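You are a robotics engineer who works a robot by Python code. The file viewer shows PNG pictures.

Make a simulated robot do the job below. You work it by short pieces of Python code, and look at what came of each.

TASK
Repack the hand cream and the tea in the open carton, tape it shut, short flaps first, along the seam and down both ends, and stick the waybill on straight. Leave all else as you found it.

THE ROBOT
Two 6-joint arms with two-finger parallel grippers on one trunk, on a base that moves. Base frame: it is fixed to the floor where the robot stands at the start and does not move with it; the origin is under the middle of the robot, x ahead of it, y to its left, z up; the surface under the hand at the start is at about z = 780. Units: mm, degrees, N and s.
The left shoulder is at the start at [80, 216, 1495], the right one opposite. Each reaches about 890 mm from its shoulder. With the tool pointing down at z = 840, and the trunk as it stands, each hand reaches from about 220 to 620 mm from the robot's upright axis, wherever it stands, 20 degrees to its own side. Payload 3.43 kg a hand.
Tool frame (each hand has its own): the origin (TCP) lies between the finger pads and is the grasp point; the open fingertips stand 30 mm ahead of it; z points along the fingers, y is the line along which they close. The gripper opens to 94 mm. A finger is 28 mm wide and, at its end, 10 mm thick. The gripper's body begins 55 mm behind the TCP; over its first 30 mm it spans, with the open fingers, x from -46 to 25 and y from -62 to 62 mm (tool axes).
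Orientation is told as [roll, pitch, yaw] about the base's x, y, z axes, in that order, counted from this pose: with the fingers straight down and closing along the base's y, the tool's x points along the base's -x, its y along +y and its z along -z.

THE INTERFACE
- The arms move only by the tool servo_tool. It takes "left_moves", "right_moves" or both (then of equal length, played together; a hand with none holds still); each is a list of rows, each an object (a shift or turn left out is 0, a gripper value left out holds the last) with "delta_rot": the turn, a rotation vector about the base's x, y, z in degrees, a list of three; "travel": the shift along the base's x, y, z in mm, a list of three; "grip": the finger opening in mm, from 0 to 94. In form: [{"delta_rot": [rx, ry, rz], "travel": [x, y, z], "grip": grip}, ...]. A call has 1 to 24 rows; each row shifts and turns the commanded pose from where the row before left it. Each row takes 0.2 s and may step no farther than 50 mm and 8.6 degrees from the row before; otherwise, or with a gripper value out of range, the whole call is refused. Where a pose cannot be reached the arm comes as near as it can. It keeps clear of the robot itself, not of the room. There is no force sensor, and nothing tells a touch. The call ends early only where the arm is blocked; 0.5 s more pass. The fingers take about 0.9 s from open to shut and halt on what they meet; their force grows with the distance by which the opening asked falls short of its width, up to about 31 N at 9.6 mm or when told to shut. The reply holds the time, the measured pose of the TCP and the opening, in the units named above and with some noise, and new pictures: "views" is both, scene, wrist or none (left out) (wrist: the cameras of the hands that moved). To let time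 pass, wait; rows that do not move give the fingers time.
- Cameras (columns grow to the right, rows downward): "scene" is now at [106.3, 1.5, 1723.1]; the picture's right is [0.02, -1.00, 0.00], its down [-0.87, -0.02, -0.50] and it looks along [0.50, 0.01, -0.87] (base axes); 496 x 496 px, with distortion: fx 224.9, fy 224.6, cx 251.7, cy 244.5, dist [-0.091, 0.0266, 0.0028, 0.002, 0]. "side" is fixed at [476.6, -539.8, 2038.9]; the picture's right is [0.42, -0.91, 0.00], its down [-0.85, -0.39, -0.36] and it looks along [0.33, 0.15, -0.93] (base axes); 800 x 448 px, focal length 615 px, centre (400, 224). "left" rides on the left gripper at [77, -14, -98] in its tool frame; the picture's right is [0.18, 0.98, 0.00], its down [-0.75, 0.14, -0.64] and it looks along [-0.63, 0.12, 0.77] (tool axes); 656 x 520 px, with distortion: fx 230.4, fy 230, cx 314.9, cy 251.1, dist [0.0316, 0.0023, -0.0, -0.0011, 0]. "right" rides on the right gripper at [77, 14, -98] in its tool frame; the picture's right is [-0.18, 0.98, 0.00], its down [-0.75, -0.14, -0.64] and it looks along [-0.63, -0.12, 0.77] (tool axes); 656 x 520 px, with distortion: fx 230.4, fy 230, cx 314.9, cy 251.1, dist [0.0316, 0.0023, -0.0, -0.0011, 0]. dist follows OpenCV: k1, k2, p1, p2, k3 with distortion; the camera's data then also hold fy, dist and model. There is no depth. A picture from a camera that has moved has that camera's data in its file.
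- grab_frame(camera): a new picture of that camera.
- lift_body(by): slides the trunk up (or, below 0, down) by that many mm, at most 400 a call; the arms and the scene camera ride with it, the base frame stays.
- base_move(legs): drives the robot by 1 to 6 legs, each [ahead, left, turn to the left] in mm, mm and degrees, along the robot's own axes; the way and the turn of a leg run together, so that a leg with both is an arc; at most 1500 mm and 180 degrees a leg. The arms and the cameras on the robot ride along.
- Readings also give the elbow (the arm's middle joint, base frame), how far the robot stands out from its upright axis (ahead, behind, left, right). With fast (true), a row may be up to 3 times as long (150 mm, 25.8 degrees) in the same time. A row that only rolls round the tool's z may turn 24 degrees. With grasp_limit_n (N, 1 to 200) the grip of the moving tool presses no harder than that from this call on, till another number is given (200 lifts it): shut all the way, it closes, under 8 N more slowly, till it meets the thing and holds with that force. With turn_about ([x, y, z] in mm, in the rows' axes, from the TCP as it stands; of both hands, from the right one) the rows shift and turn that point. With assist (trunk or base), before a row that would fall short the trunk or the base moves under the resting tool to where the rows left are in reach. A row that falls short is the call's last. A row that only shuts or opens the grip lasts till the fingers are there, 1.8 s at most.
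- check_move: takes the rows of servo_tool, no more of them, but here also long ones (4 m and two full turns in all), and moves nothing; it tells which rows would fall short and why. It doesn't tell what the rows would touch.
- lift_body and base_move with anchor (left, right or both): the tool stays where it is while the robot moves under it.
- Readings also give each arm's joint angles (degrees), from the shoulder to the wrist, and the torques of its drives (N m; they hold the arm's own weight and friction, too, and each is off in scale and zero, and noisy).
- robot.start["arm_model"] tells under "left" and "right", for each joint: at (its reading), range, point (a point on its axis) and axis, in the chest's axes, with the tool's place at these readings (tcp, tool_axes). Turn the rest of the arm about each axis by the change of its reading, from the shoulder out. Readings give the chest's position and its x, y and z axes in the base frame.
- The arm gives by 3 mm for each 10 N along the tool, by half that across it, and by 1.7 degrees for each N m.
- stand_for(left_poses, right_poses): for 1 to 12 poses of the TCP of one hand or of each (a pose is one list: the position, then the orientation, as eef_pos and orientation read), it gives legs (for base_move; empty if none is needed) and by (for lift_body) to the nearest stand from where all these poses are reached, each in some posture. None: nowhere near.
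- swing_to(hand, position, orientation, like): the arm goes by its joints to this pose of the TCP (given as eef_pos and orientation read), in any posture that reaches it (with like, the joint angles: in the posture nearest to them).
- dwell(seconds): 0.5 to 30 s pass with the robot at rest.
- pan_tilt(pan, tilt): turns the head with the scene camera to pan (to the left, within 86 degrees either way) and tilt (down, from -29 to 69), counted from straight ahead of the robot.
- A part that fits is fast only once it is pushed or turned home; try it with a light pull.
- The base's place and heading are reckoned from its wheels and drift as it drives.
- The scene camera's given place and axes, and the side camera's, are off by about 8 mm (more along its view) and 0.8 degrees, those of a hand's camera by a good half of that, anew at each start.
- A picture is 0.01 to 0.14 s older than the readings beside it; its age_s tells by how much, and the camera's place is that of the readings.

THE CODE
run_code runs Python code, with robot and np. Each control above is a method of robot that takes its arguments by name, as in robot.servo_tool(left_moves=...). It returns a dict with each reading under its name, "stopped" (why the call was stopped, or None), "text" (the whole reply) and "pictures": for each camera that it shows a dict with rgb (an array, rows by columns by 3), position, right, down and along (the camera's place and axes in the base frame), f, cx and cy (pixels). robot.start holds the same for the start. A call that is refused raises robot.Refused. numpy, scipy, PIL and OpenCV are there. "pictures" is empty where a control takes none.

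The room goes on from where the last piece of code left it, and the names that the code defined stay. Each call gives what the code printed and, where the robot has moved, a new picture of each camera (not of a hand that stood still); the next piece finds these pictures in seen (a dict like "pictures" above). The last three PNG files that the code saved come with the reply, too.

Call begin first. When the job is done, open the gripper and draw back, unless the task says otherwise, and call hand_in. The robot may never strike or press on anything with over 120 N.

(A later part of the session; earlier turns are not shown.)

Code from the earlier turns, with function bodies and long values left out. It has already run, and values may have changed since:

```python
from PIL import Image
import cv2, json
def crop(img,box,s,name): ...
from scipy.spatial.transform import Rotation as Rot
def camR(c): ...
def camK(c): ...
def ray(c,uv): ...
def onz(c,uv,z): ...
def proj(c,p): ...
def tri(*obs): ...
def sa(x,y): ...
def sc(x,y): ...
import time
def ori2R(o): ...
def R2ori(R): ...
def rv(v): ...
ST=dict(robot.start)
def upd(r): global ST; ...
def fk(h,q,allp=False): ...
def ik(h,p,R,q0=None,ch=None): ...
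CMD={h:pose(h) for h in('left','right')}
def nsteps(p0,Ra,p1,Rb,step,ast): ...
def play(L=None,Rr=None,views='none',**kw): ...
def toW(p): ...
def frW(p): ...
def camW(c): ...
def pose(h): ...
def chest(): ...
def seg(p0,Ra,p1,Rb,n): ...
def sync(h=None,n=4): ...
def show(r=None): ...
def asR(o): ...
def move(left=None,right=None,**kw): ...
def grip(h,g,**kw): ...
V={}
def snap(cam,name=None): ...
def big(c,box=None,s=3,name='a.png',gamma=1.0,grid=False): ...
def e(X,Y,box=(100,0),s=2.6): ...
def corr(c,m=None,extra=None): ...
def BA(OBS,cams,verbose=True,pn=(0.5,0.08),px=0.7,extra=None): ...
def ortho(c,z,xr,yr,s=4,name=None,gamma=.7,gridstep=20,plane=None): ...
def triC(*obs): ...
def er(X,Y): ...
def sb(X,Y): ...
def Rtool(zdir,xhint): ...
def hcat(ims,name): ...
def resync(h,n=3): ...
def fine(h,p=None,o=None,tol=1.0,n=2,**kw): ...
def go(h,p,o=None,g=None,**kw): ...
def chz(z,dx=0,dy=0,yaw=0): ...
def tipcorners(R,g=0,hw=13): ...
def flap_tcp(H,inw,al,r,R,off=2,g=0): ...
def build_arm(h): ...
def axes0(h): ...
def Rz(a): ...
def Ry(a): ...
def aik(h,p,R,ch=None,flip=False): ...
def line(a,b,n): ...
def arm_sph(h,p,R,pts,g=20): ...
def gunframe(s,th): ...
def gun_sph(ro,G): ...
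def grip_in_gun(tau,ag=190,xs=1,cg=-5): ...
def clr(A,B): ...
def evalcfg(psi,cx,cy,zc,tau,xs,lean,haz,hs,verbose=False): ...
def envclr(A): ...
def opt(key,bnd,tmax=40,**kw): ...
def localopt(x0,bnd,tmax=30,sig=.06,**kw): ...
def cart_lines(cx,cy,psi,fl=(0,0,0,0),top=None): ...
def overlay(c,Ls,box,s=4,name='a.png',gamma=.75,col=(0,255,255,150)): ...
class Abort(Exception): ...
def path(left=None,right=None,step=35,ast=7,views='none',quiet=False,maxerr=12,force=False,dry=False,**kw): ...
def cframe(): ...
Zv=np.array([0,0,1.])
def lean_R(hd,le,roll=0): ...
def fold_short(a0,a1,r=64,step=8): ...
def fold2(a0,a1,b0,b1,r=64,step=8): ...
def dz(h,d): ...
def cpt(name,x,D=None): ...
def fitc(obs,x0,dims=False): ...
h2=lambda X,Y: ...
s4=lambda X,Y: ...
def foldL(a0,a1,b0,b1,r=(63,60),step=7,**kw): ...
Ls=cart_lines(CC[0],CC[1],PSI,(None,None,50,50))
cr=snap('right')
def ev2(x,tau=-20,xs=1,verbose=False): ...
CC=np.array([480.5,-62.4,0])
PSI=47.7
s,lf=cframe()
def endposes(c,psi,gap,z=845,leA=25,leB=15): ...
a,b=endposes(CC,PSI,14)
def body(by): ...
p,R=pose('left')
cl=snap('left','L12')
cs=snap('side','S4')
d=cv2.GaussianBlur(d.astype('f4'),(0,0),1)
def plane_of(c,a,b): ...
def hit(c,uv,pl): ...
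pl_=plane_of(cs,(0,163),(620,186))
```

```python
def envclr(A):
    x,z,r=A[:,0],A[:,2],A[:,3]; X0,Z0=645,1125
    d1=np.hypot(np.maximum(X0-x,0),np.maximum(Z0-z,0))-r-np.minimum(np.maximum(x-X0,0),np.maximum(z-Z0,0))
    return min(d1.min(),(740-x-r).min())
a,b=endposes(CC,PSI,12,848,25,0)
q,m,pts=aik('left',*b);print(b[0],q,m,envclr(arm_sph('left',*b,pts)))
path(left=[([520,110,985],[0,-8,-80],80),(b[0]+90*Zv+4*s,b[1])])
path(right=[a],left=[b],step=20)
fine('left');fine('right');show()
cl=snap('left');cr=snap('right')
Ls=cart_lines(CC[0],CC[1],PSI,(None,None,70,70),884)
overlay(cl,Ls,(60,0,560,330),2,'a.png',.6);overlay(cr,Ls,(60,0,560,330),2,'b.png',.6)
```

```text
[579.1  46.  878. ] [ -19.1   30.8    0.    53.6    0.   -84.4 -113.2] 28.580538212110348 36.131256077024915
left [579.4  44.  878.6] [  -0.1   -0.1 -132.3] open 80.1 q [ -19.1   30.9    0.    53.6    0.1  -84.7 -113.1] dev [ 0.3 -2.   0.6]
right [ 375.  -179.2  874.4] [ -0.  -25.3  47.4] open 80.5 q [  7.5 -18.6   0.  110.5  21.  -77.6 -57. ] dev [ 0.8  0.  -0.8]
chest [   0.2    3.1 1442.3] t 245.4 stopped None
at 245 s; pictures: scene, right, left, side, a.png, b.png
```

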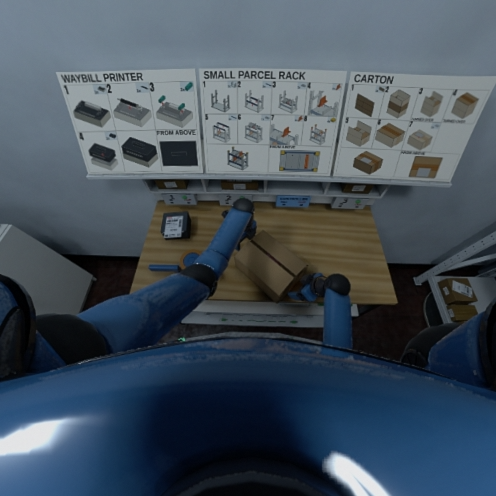

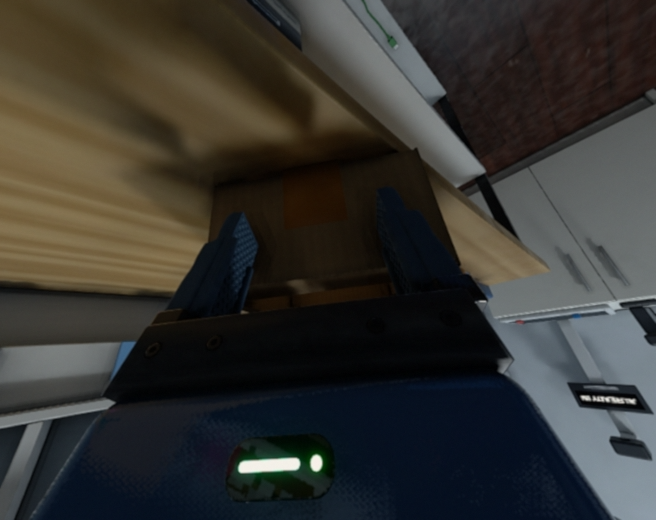

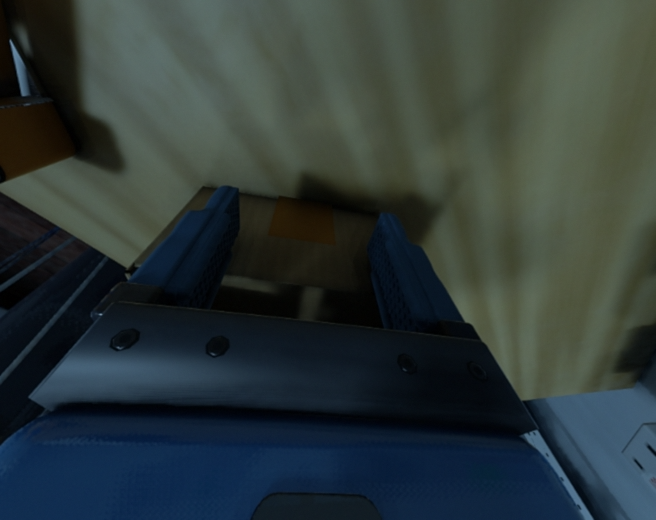

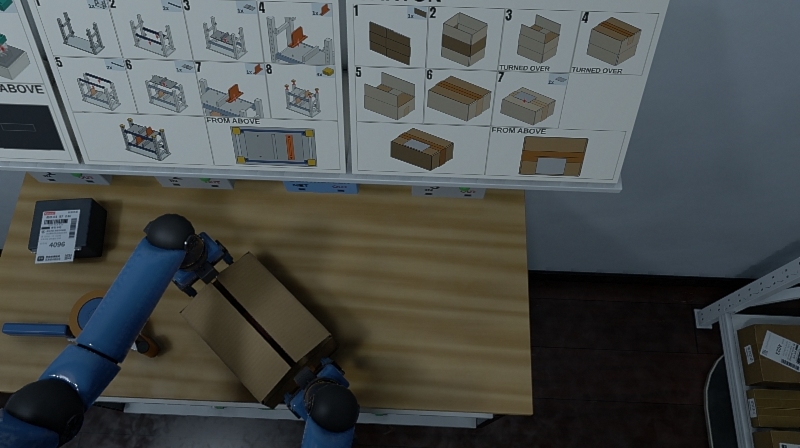

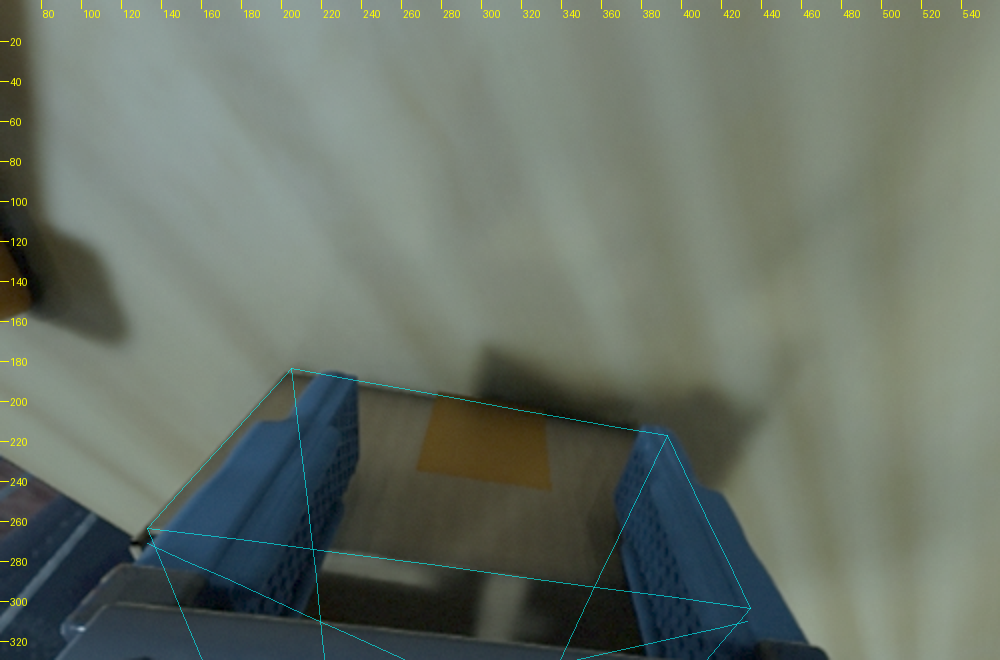

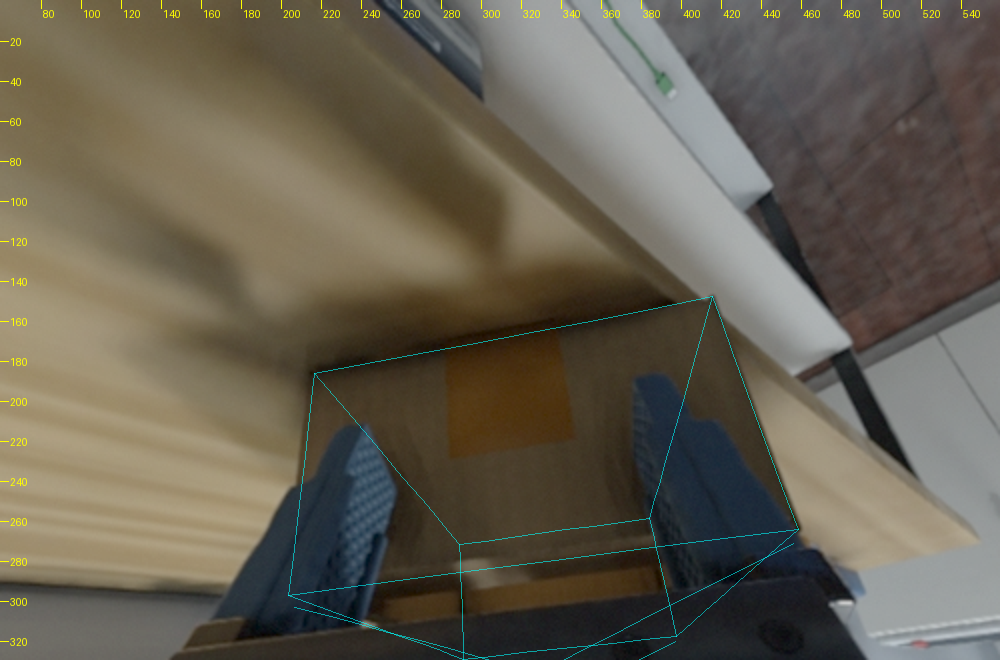

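```python
for gap in(3,0,-2):
    a,b=endposes(CC,PSI,gap,848,25,0); path(right=[a],left=[b],step=5,quiet=True)
    print(gap,(pose('left')[0]-b[0])@s,(pose('right')[0]-a[0])@s,ST['left_joint torques'],ST['right_joint torques'])
wa=[];wb=[]
for t in np.linspace(0,1,13)[1:]:
    cc_=CC[:2]+(np.array([550,-28])-CC[:2])*np.array([t**1.3,t]); a,b=endposes(cc_,PSI+(85-PSI)*t,-2,848,25,0); wa.append(a);wb.append(b)
path(right=wa,left=wb,step=12); show()
cs=snap('side'); overlay(cs,cart_lines(550,-28,85,(None,None,70,70),884),(130,200,370,420))
```

```text
3 0.6176898228869255 0.18244101193676757 [-0.62, 15.85, -1.02, 6.91, 0.32, -0.49, 0.11] [0.8, 4.08, 0.91, 7.43, 0.79, 0.3, -0.15]
0 4.039684787929231 -1.841203297839684 [-4.8, 14.56, -1.03, 5.89, 1.83, -0.82, 0.08] [-1.95, 7.42, 0.72, 8.7, 2.31, 1.44, -0.03]
-2 5.973186716237234 -3.7190800386561773 [-6.88, 14.47, -0.99, 5.32, 2.52, -1.21, 0.11] [-3.1, 8.7, 0.8, 9.58, 3.08, 2.08, -0.04]
left err [ 1.9  5.3 -0.6] 0.4
right err [ 1.4 -5.9  3.5] 1.0
left [563.4 109.3 877.4] [ -0.2   0.1 -95.3] open 80.2 q [-12.9  23.8   0.   64.9  -0.1 -88.9 -82.3] dev [ 1.9  5.3 -0.6]
right [ 538.8 -177.4  878.7] [ -0.1 -24.1  84.7] open 80.5 q [  6.1  16.1   0.   73.5  24.1 -89.9 -90.8] dev [ 1.4 -5.9  3.5]
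chest [  -0.1    3.1 1442.3] t 251.7 stopped None
at 252 s; pictures: scene, right, left, side, a.png
```

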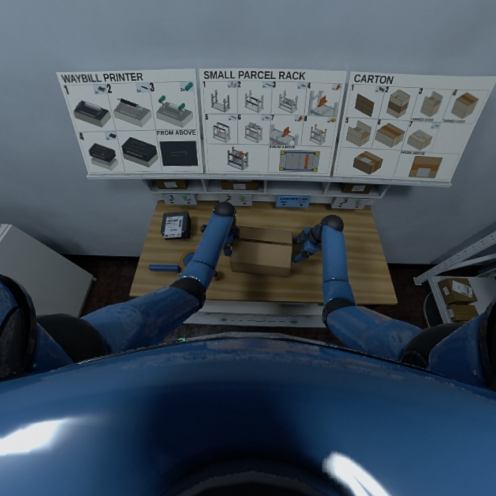

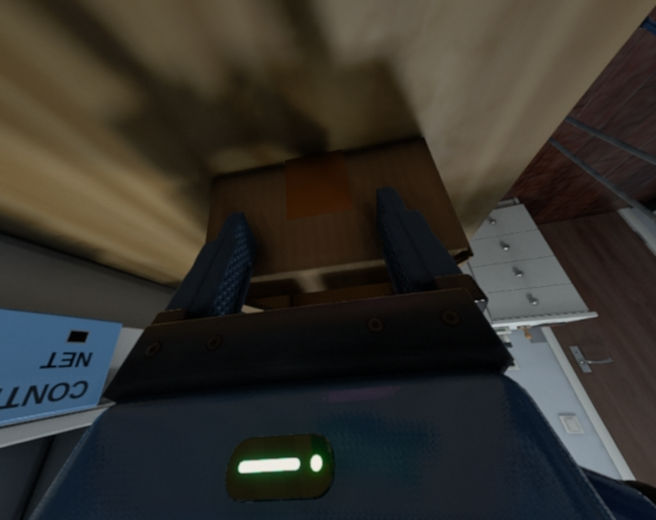

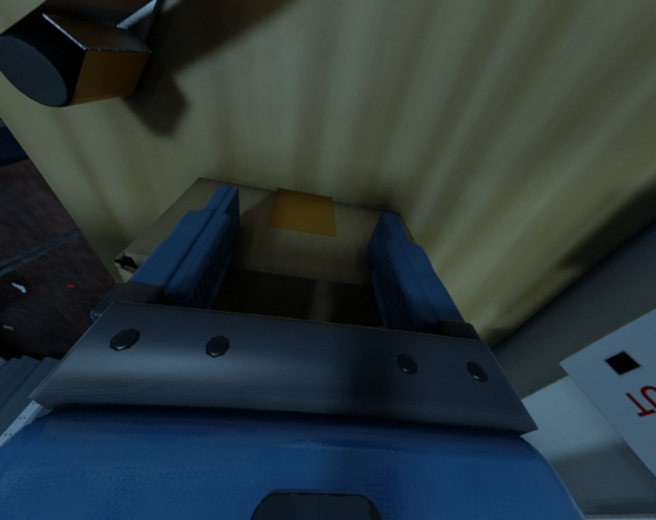

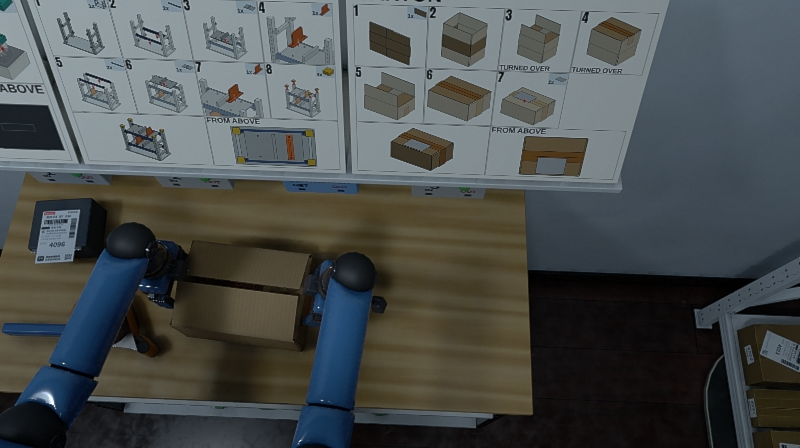

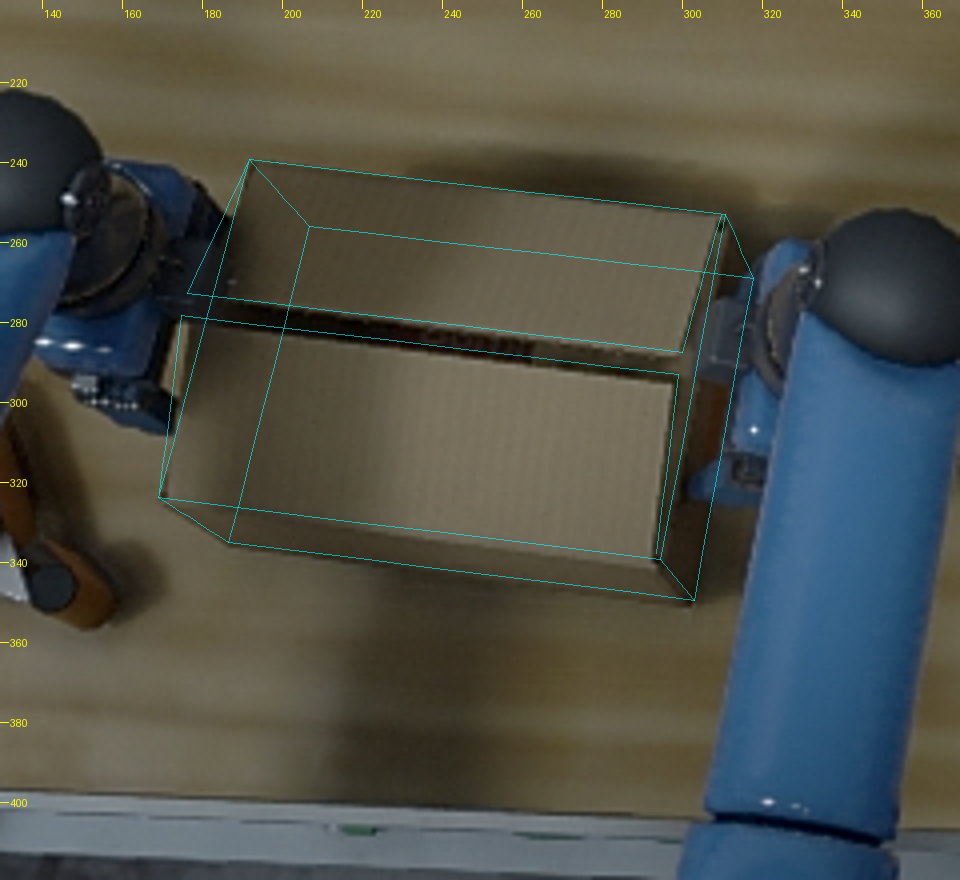

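```python
CL=123.5
CC=np.array([550,-28,0.]);PSI=85;s,lf=cframe()
a,b=endposes(CC,PSI,15,848,25,0); path(right=[a],left=[b],step=8,quiet=True)
path(right=[(a[0]+[0,-30,110],),([450,-300,1000],[0,-30,45])],left=[(b[0]+[0,20,100],),([500,280,975],[0,-10,-90])])
body(-55)
G0=np.c_[[0,1,0],[1,0,0],[0,0,-1]].astype(float); RO0=np.array([438.6,162,811.5])
gp,gR=grip_in_gun(-20,192,1,-7)
pg=RO0+G0@gp; Rg=G0@gR; print(pg,R2ori(Rg),aik('left',pg,Rg)[:2])
path(left=[(pg-90*Rg[:,2],Rg,56)]); fine('left')
cl=snap('left','L13'); ortho(cl,824,(400,570),(230,480),4,'a.png'); show()
```

```text
[469.6 354.  818.5] [  0.  20. -90.] (array([  9.5,   6.3,   0. ,  86.4, -19.7, -89.3, -99.9]), np.float64(25.69819905674474))
left [469.3 323.  903.2] [ -0.2  20.1 -90.2] open 56.3 q [   5.1    6.6    0.   101.5  -20.6 -105.4 -101.3] dev [-0.3 -0.2  0.1]
right [ 449.6 -299.8  947.1] [ -0.1 -29.9  45.1] open 80.5 q [  28.2   -0.6    0.   115.3   29.4 -103.2  -63.6] dev [ 0.2 -0.1  0. ]
chest [  -0.2    2.6 1389.1] t 258.0 stopped None
at 258 s; pictures: scene, right, left, side, a.png
```

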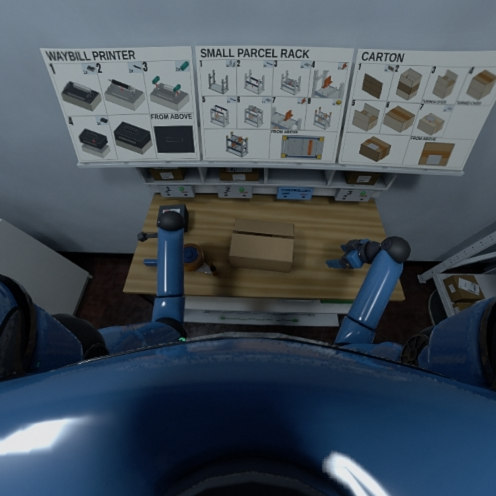

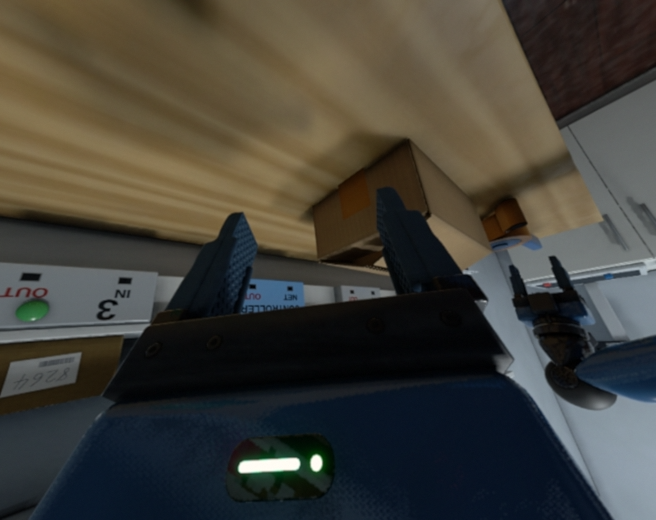

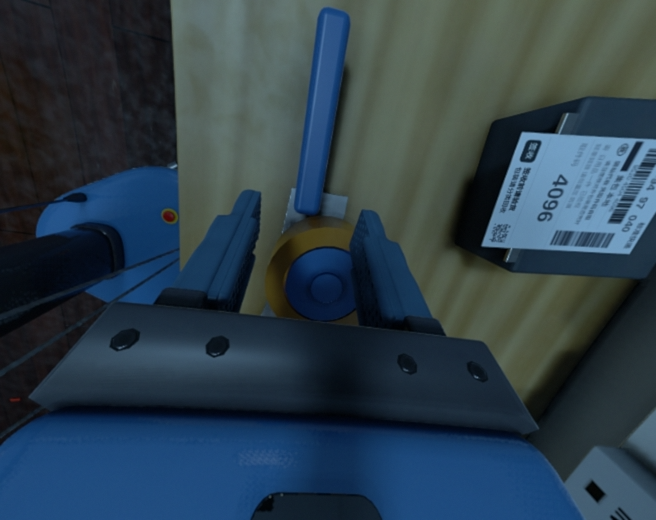

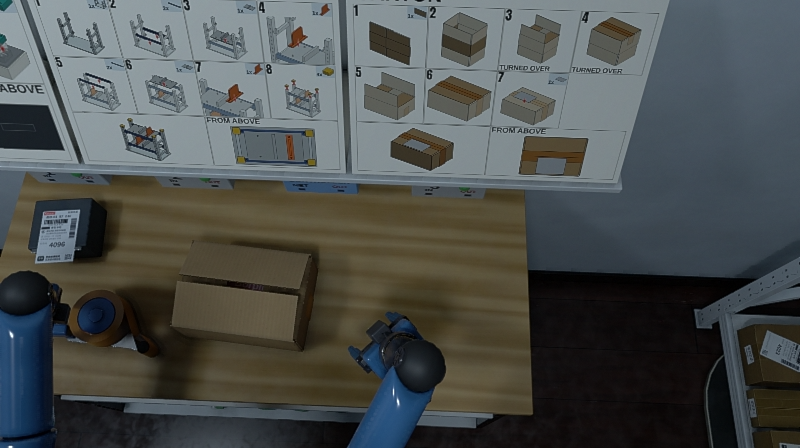

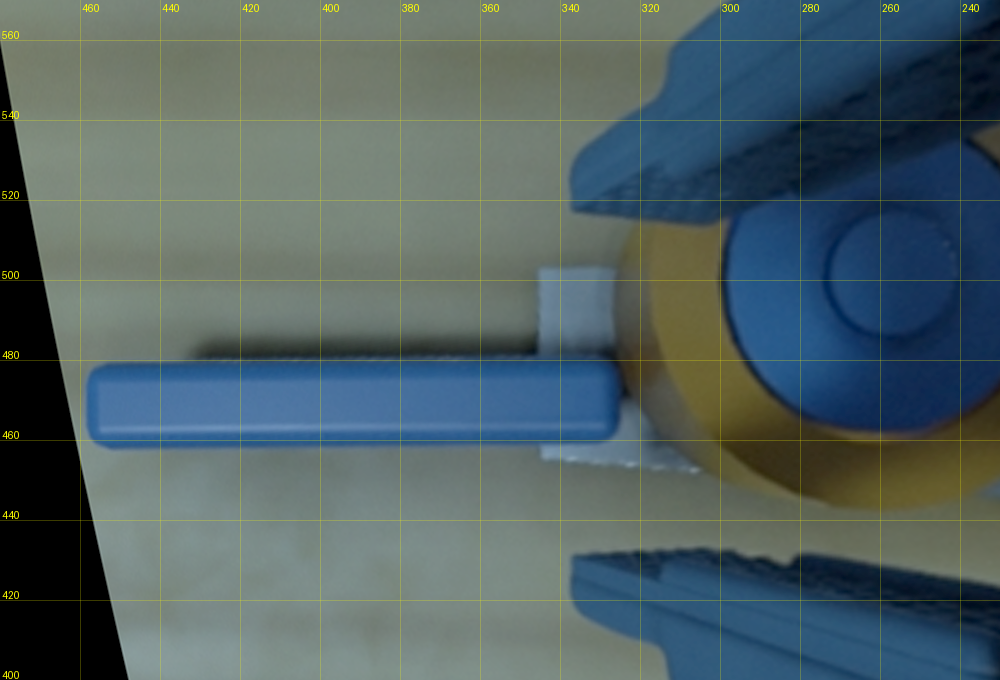

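```python
G0=Rz(0.6)@np.c_[[0,1,0],[1,0,0],[0,0,-1]].astype(float); Rg=G0@gR; pg=np.array([470,354,819.5])
go('left',pg-20*Rg[:,2],Rg,46,step=15); go('left',pg,step=7); show(); t0=np.array(ST['left_joint torques'])
grip('left',0,grasp_limit_n=200); upd(robot.dwell(seconds=.5)); show(); cl0=snap('left','L14'); PG,RGm=pose('left')
print(t0,ST['left_joint torques'])
CMD['left']=pose('left'); move(left=dz('left',35),step=7); upd(robot.dwell(seconds=1)); show(); print(ST['left_joint torques'])
cl=snap('left','L15'); hcat([big(cl0,(150,0,480,330),2,None,.7,True),big(cl,(150,0,480,330),2,None,.7,True)],'a.png')
cr=snap('right'); big(cr,(440,170,640,330),5,'b.png',.7,True)
```

```text
left [470.4 354.3 819.5] [  0.   20.  -89.6] open 45.8 q [  9.5   6.5   0.   86.5 -19.7 -89.7 -99.6] dev [0.4 0.3 0. ]
right [ 449.8 -299.7  947. ] [ -0.1 -29.9  45.1] open 80.5 q [  28.2   -0.6    0.   115.3   29.4 -103.2  -63.6] dev [ 0.4  0.1 -0.1]
chest [   0.1    2.8 1389.1] t 261.6 stopped None
left [469.9 354.4 819.2] [  0.4  20.1 -89.5] open 26.5 q [  9.6   6.2   0.   86.7 -19.6 -89.3 -99.5] dev [-0.1  0.4 -0.3]
right [ 449.6 -299.7  947. ] [ -0.1 -29.9  45.1] open 80.5 q [  28.2   -0.6    0.   115.3   29.4 -103.2  -63.6] dev [ 0.1  0.1 -0.1]
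chest [  -0.2    2.8 1389.1] t 262.8 stopped None
[ 0.8 10.7 -1.1  7.7 -0.4  0.1  0. ] [0.51, 10.66, -1.01, 7.29, -0.25, 0.03, 0.1]
left [469.7 355.  853.7] [  0.1  19.9 -89.6] open 26.5 q [   9.5    6.2    0.    93.   -19.8  -95.4 -101.6] dev [-0.2  0.6 -0.5]
right [ 450.  -299.5  946.9] [ -0.1 -29.9  45.1] open 80.5 q [  28.2   -0.6    0.   115.3   29.4 -103.2  -63.6] dev [ 0.6  0.2 -0.2]
chest [   0.2    3.2 1390.1] t 265.2 stopped None
[0.57, 12.64, -1.05, 8.93, -0.36, 0.09, 0.11]
at 265 s; pictures: scene, left, side, a.png, b.png
```

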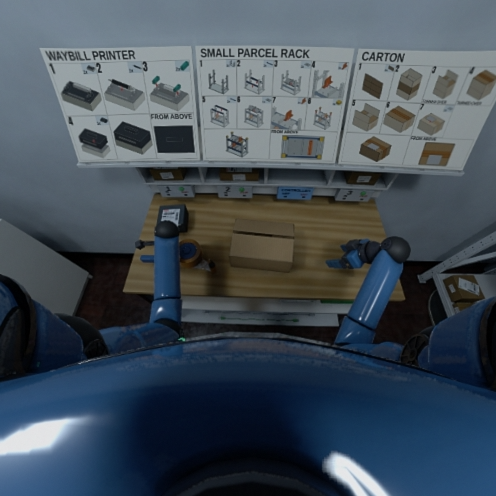

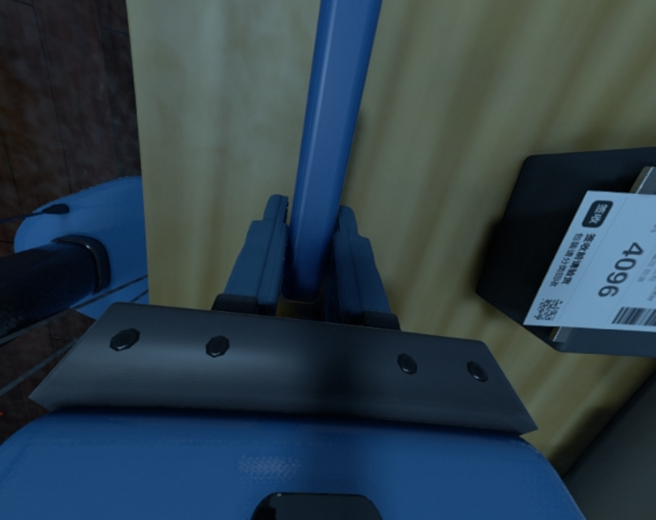

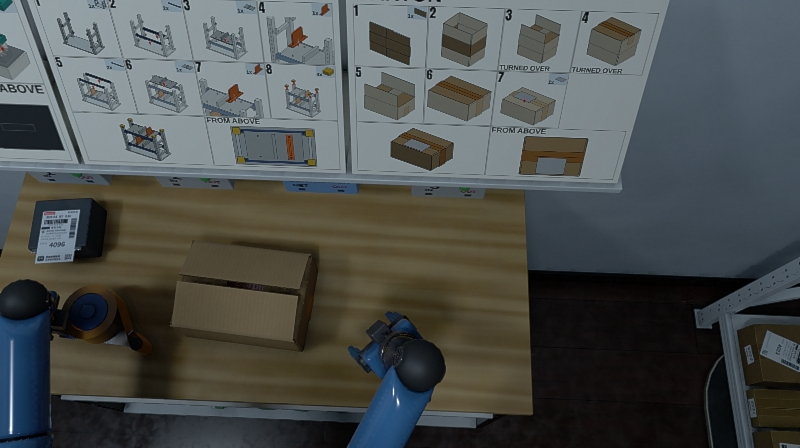

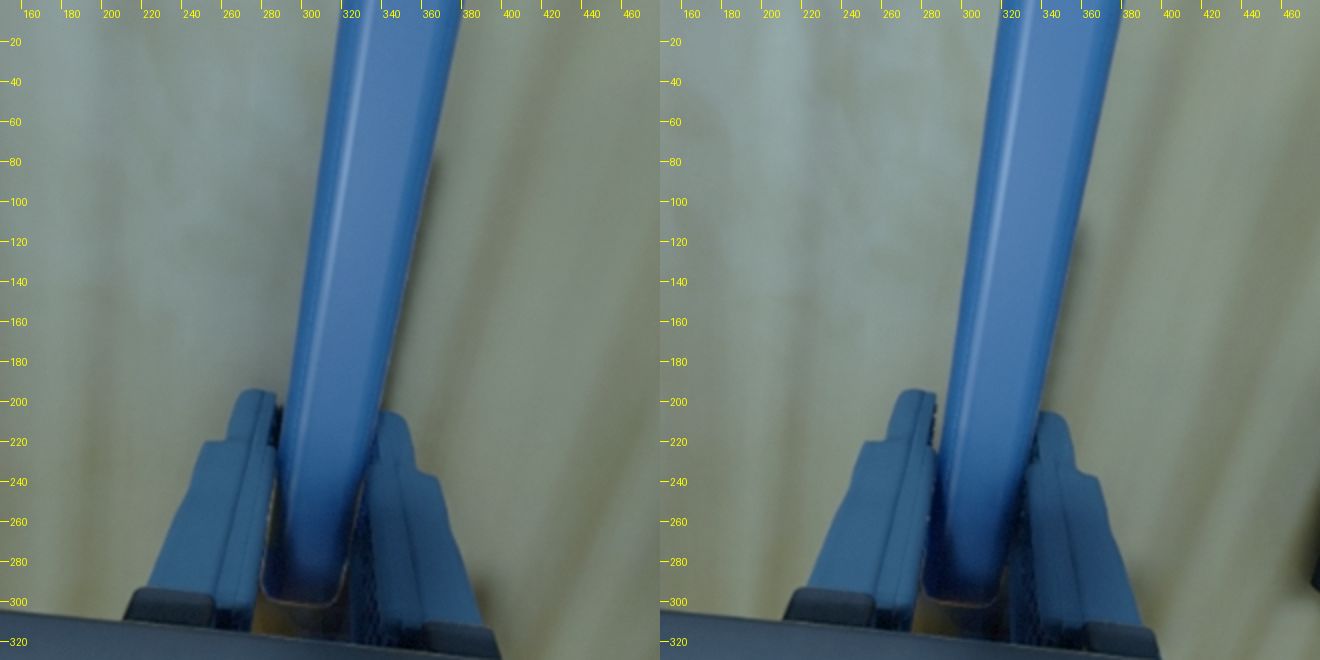

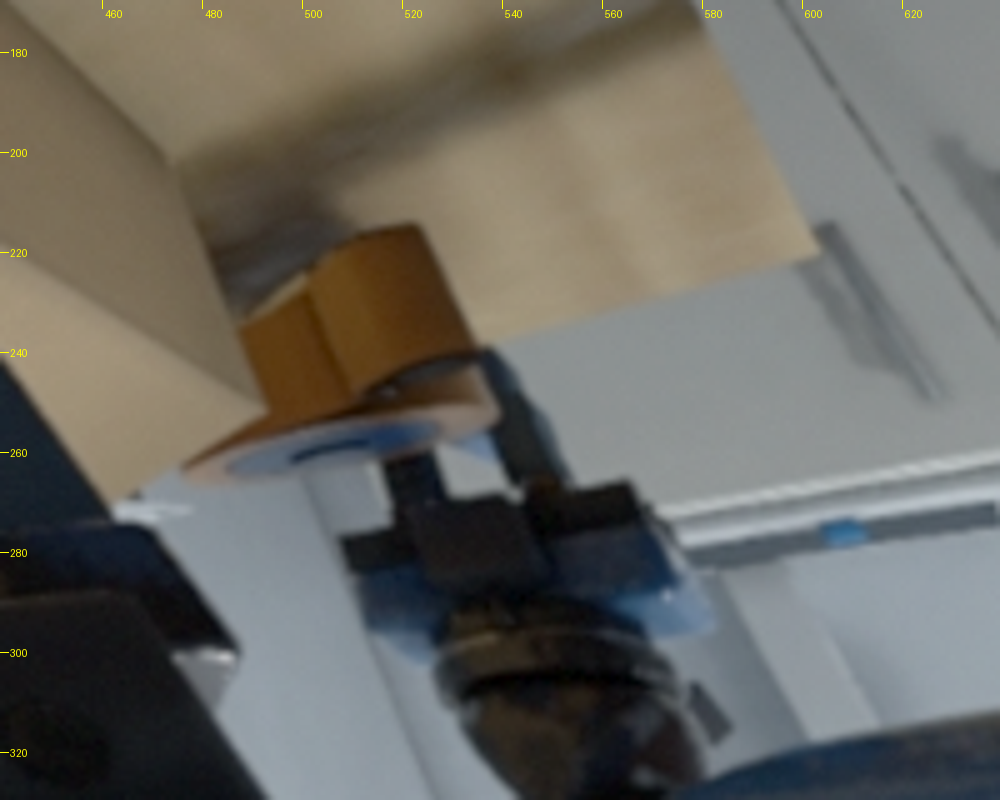

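```python
ROt=RGm.T@(RO0-PG); Gt=RGm.T@G0; print(ROt,Gt)
HOLD=True
_arm_sph=arm_sph
def arm_sph(h,p,R,pts,g=20):
    A=_arm_sph(h,p,R,pts,g)
    if h=='left' and HOLD: A=np.vstack([A,gun_sph(p+R@ROt,R@Gt)])
    return A
def gunpose(ro,G): R=G@Gt.T; return (np.array(ro,float)-R@ROt,R)
def gp_(u,z,th,v=0): return gunpose(CC+u*s+v*lf+z*Zv,gunframe(s,th))
def gunnow(src=None):
    p,R=pose('left') if src is None else src; ro=p+R@ROt; G=R@Gt; d=ro-CC
    return np.array([d@s,d@lf,ro[2],np.degrees(np.arctan2(G[2,0],G[:,0]@s)),np.degrees(np.arcsin(G[2,2])),np.degrees(np.arcsin(G[:,2]@s))])
w=[(CMD['left'][0]+[0,0,90],CMD['left'][1]),gp_(170,960,40,60),gp_(60,960,70,60),gp_(-190,960,96,20)]
prev=CMD['left']
for t in w:
    for k in(.5,1):
        p=prev[0]+(t[0]-prev[0])*k;R=rv(Rot.from_matrix(t[1]@prev[1].T).as_rotvec(degrees=True)*k)@prev[1];q,m,pts=aik('left',p,R);print(p,q,round(m),gunnow((p,R)))
    prev=t
Rv=Rtool([0.15,0.75,-0.55],[0,0,-1]); print(aik('right',[520,-420,930],Rv)[:2])
path(right=[([520,-420,930],Rv,94)])
path(left=w,dry=True)
```

```text
[-183.1  -32.6  -59. ] [[ 0.9  0.  -0.3]
 [-0.   1.  -0. ]
 [ 0.3  0.   0.9]]
code58:13: RuntimeWarning: invalid value encountered in arcsin
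  return np.array([d@s,d@lf,ro[2],np.degrees(np.arctan2(G[2,0],G[:,0]@s)),np.degrees(np.arcsin(G[2,2])),np.degrees(np.arcsin(G[:,2]@s))])
[469.9 354.4 899.2] [   9.5    6.9    0.   100.   -20.3 -102.4 -104.2] 13 [179.6 127.5 891.5  -0.    nan   0. ]
[469.9 354.4 944.2] [   9.5    8.6    0.   106.2  -21.1 -109.8 -107.1] 5 [179.6 127.5 936.5  -0.    nan   0. ]
[ 489.1  313.5 1026.6] [   2.1  -12.3    0.   128.9  -25.4  -64.7 -103. ] 18 [164.9 127.3 938.2  18.8 -44.2   9.5]
[ 508.3  272.5 1108.9] [   4.4  -19.4    0.   120.8 -106.9   -6.1  -22.7] 26 [170.  60. 960.  40.   0.  -0.]
[ 499.6  172.2 1130.4] [ -17.   -18.9    0.   122.2 -101.5  -22.9  -48.1] 25 [112.2  60.  954.   55.    0.    0. ]
[ 490.8   72.  1151.9] [-35.1 -13.6   0.  120.3 -99.4 -35.  -71.3] 27 [ 60.  60. 960.  70.   0.  -0.]
[ 496.   -97.9 1149.7] [ -53.9    4.3    0.   101.  -103.4  -48.6  -85.9] 46 [-64.8  40.  955.   83.    0.   -0. ]
[ 501.2 -267.8 1147.5] [ -63.4   26.7    0.    69.  -110.3  -55.9  -89.9] 44 [-190.   20.  960.   96.    0.   -0.]
(array([  42.3,   35. ,    0. ,   50.1,   48.4, -111.4, -113.4]), np.float64(3.57092480504231))
arm-arm clearance 43 rows 34
at 267 s; pictures: scene, right, side
```

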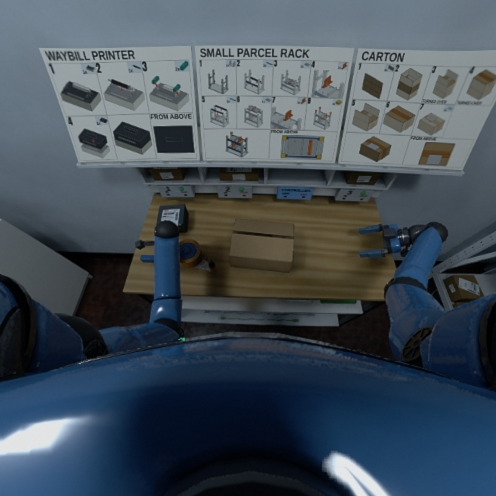

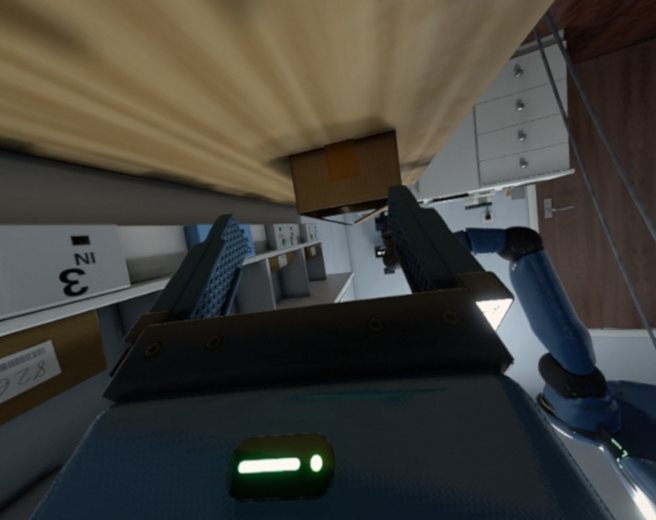

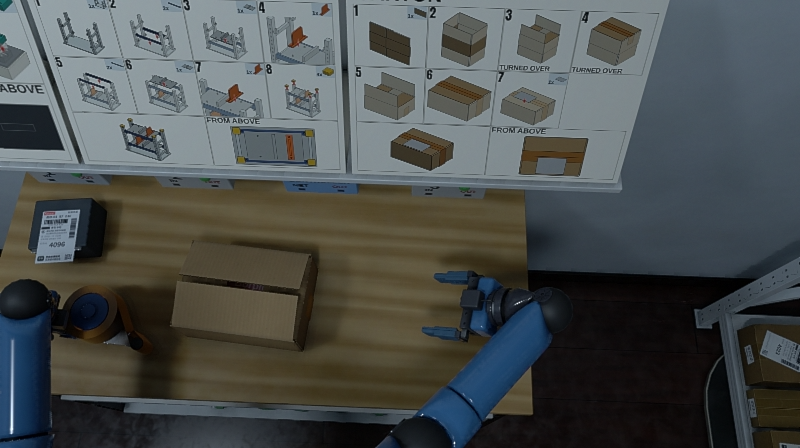

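```python
def gunnow(src=None):
    p,R=pose('left') if src is None else src; ro=p+R@ROt; G=R@Gt; d=ro-CC
    return np.array([d@s,d@lf,ro[2],np.degrees(np.arctan2(G[2,0],G[:,0]@s)),np.degrees(np.arcsin(np.clip(G[2,2],-1,1))),np.degrees(np.arcsin(np.clip(G[:,2]@s,-1,1)))])
def preview(h,w,n=4):
    prev=CMD[h]
    for t in w:
        for k in np.linspace(0,1,n+1)[1:]:
            p=prev[0]+(t[0]-prev[0])*k;R=rv(Rot.from_matrix(t[1]@prev[1].T).as_rotvec(degrees=True)*k)@prev[1];q,m,pts=aik(h,p,R);A=arm_sph(h,p,R,pts)
            print(p,q,round(m),'env',round(envclr(A[9:])),'minz',round((A[16:,2]-A[16:,3]).min()),gunnow((p,R)) if h=='left' and HOLD else '')
        prev=t[:2]
w=[(CMD['left'][0]+[0,0,100],CMD['left'][1]),gp_(110,965,55,70),gp_(-190,960,96,20)]
Rm=rv(Rot.from_matrix(w[1][1]@w[0][1].T).as_rotvec(degrees=True)*.45)@w[0][1]
w.insert(1,(np.array([480,310,1060.]),Rm))
preview('left',w,3)
```

```text
[469.9 354.4 887.5] [   9.6    6.5    0.    98.6  -20.1 -100.7 -103.7] 14 env 140 minz 822 [179.6 127.5 879.8  -0.  -90.    0. ]
[469.9 354.4 920.9] [   9.6    7.5    0.   103.4  -20.6 -106.1 -105.7] 9 env 134 minz 855 [179.6 127.5 913.2  -0.  -90.    0. ]
[469.9 354.4 954.2] [   9.6    9.1    0.   107.7  -21.3 -111.6 -107.9] 3 env 134 minz 888 [179.6 127.5 946.5  -0.  -90.    0. ]
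[473.2 339.6 989.5] [   5.8    2.8    0.   119.6  -23.9 -102.6 -109.6] 12 env 141 minz 920 [170.8 142.  952.9   6.6 -76.    6.3]
[ 476.6  324.8 1024.7] [   2.3   -3.5    0.   128.5  -26.2  -90.6 -110.4] 19 env 139 minz 931 [167.8 149.  957.   14.4 -62.   10.6]
[ 480.  310. 1060.] [  -0.5   -9.7    0.   134.2  -28.5  -75.7 -110.5] 13 env 126 minz 937 [169.5 147.7 961.3  23.2 -48.2  12.7]
[ 483.1  263.6 1087.1] [  -9.   -17.1    0.   135.   -39.7  -55.2 -101.4] 12 env 117 minz 933 [148.  133.  954.1  34.5 -31.5  11.8]
[ 486.3  217.3 1114.3] [-15.3 -20.8   0.  131.4 -59.8 -36.7 -85.3] 16 env 111 minz 937 [129.2 106.4 954.3  45.5 -15.4   7.4]
[ 489.4  170.9 1141.4] [-18.1 -20.4   0.  125.4 -97.4 -23.7 -52.9] 22 env 101 minz 952 [110.  70. 965.  55.   0.  -0.]
[ 493.3   24.7 1143.5] [ -42.6   -8.7    0.   114.7 -100.7  -42.7  -71. ] 32 env 100 minz 939 [  8.7  53.3 952.4  68.7   0.   -0. ]
[ 497.3 -121.6 1145.5] [ -55.9    7.3    0.    96.8 -104.6  -51.   -84.2] 50 env 98 minz 938 [-90.5  36.7 950.7  82.3   0.   -0. ]
[ 501.2 -267.8 1147.5] [ -63.5   26.5    0.    69.5 -110.1  -55.9  -90.2] 44 env 94 minz 947 [-190.   20.  960.   96.    0.   -0.]
at 267 s; pictures: none, as the robot has not moved
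```

```python
w=w[:3]+[gp_(-40,970,76,45),gp_(-190,965,96,10),gp_(-190,880,96,0)]
path(left=w,step=25,ast=5); fine('left'); show(); print(gunnow())
def gun_lines(src=None):
    p,R=pose('left') if src is None else src; ro=p+R@ROt; G=R@Gt; T=lambda a,b,c: ro+G@np.array([a,b,c]); Ls=[]
    for (a0,b0,r,c0,c1) in((0,0,12,-26,26),(106.5,59.5,54.5,-24,24)):
        for c in(c0,c1):
            q=[T(a0+r*np.cos(t),b0+r*np.sin(t),c) for t in np.linspace(0,2*np.pi,19)]; Ls+=list(zip(q[:-1],q[1:]))
    Ls+=[(T(11.2,26.5,-25),T(11.2,26.5,25))]
    for c in(-15,15):
        q=[T(165,21,c),T(297,21,c),T(297,41,c),T(165,41,c),T(165,21,c)]; Ls+=list(zip(q[:-1],q[1:]))
    return Ls
cr=snap('right','R12'); cs=snap('side','S5'); cl=snap('left','L16')
Ls=gun_lines()+cart_lines(CC[0],CC[1],PSI,(None,None,70,70),884)
overlay(cr,Ls,(230,90,450,320),4,'a.png',.6); overlay(cs,Ls,(160,200,400,400),4,'b.png',.6)
```

```text
left err [-15.6 117.8  89.4] 10.9
clock: 276.2
left_eef_pos: [652.1, -242.6, 1156.9]
left_orientation: [166.4, 69.5, 4.6]
left_opening: 26.5
left_joint angles: [-57.0, 11.8, 0.0, 93.1, -103.9, -50.9, -88.1]
left_joint torques: [0.83, 16.01, -1.06, 9.96, -1.29, 0.1, 0.19]
left_elbow: [208.9, -127.6, 1042.2]
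left hand out of reach, approached as far as the arm can: row 16 (row 16: the arm would meet the robot's body; short by 20.0 mm and 2.0 degrees)
right_eef_pos: [768.6, -483.9, 929.0]
right_orientation: [0.0, -54.6, 101.2]
right_opening: 93.9
right_joint angles: [42.5, 34.4, 0.0, 51.0, 48.9, -111.7, -112.9]
right_joint torques: [0.7, 17.66, 0.65, 6.09, 0.77, -0.56, -0.11]
right_elbow: [505.2, -543.6, 1109.9]
left joints allow a turn about the tool's z of: [80.0, -260.0]
trunk travel left (down, up): [-719.0, 121.0]
robot x, y, heading: [121.2, -296.1, 23.0]
stands out: [582.0, 377.0, 357.0, 649.0]
chest position: [126.3, -296.6, 1389.7]
chest axes: [[0.9213, 0.3889, -0.0006], [-0.3889, 0.9213, 0.0002], [0.0006, 0.0, 1.0]]
head pan, tilt: [1.1, 60.2]
Traceback (most recent call last):
  File "code60", line 3, in <module>
    path(left=w,step=25,ast=5); fine('left'); show(); print(gunnow())
    ~~~~^^^^^^^^^^^^^^^^^^^^^^
  File "code31", line 43, in path
    print(r['text']); raise Abort('fell short or stopped')
                      ^^^^^^^^^^^^^^^^^^^^^^^^^^^^^^^^^^^^
Abort: fell short or stopped
at 276 s; pictures: scene, left, side
```

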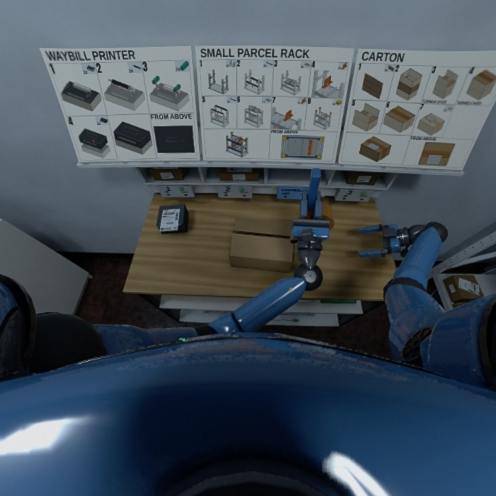

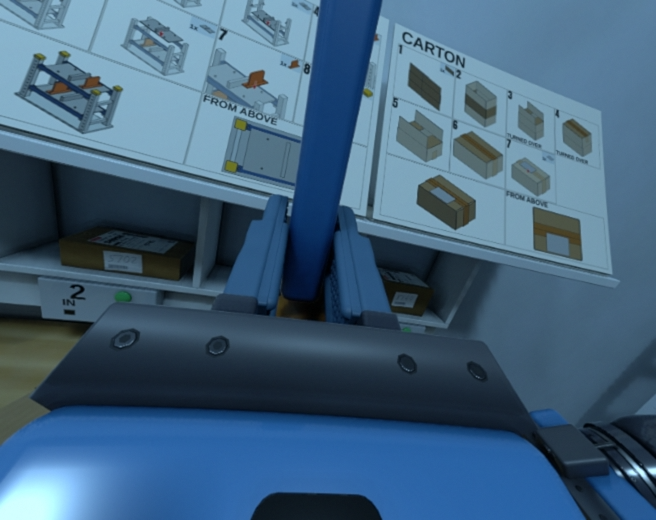

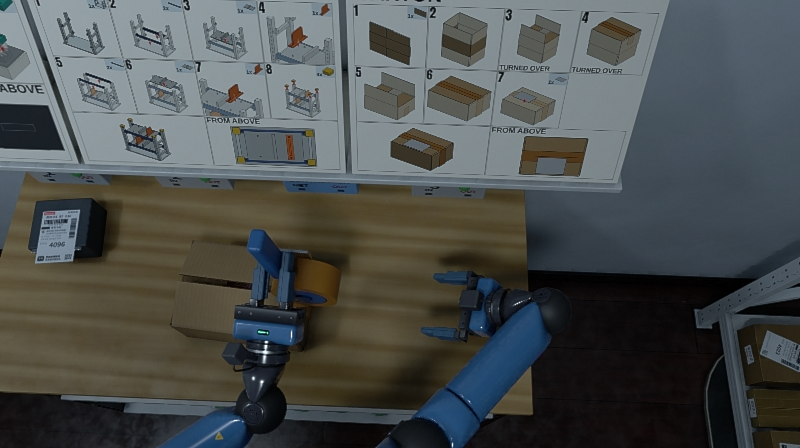

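```python
def chk(h,w,step=25,ast=7):
    rows=[];prev=CMD[h]
    for t in w:
        rows+=seg(prev[0],prev[1],t[0],t[1],1);prev=t[:2]
    return robot.check_move(**{h+'_moves':rows})
print(gunnow())
r=chk('left',[gp_(-136,935,92),gp_(-136,887,92),gp_(-136,830,92)]); print(r)
```

```text
[-110.6   26.3  962.7   85.1   -0.2   -0.1]
{'stopped': None, 'text': "left hand would fall short: row 1, 2, 3 (row 1: the arm would meet the robot's body; short by 63.0 mm and 6.0 degrees; no clear posture reaches the last pose from here; it does with the base -71.0 mm ahead and -71.0 to the left; it does with the tool turned by [5.0, 2.0, -14.0] degrees about the base axes; with assist the robot looks for a place from which the rows are in reach)", 'left hand would fall short': "row 1, 2, 3 (row 1: the arm would meet the robot's body; short by 63.0 mm and 6.0 degrees; no clear posture reaches the last pose from here; it does with the base -71.0 mm ahead and -71.0 to the left; it does with the tool turned by [5.0, 2.0, -14.0] degrees about the base axes; with assist the robot looks for a place from which the rows are in reach)", 'pictures': {}}
at 276 s; pictures: scene, side
```

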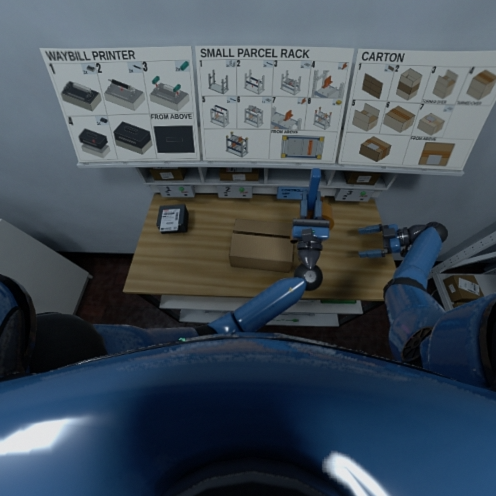

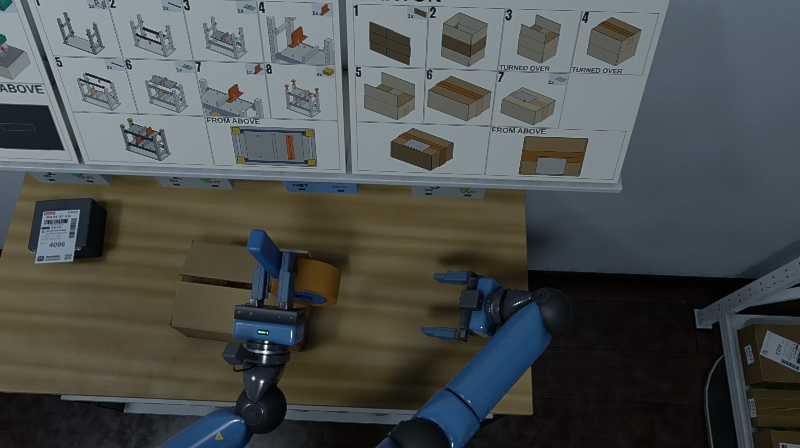

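```python
def fkW(h,q):
    p,R=fk(h,q);cp,cR=chest();return cp+cR@p,cR@R
t=time.time()
def okq(j1,j2,j4):
    q0=np.array([-30,j2,0,j4,-100,-50,-80.]); w=[fkW('left',q0)]
    js=np.arange(-32,j1-1,-3)
    for j in js: q=q0.copy();q[0]=j;w.append(fkW('left',q))
    r=chk('left',w); x=r.get('left hand would fall short')
    if not x: return 'ok'
    k=int(x.split()[1].strip(',')); return (js[k-2] if k>1 else 'first'),x[x.find('('):][:70]
for j2,j4 in((-10,115),(0,105),(10,90),(20,70),(30,55),(45,45)):
    print(j2,j4,okq(-74,j2,j4),round(time.time()-t))
```

```text
-10 115 (np.int64(-62), "(row 12: the arm would meet the robot's body; short by 5.0 mm and 1.0 ") 0
0 105 (np.int64(-62), "(row 12: the arm would meet the robot's body; short by 25.0 mm and 3.0") 1
10 90 (np.int64(-59), "(row 11: the arm would meet the robot's body; short by 26.0 mm and 3.0") 1
20 70 (np.int64(-59), "(row 11: the arm would meet the robot's body; short by 29.0 mm and 3.0") 2
30 55 (np.int64(-59), "(row 11: the arm would meet the robot's body; short by 33.0 mm and 3.0") 2
45 45 (np.int64(-56), "(row 10: the arm would meet the robot's body; short by 9.0 mm and 1.0 ") 3
at 276 s; pictures: scene, side
```

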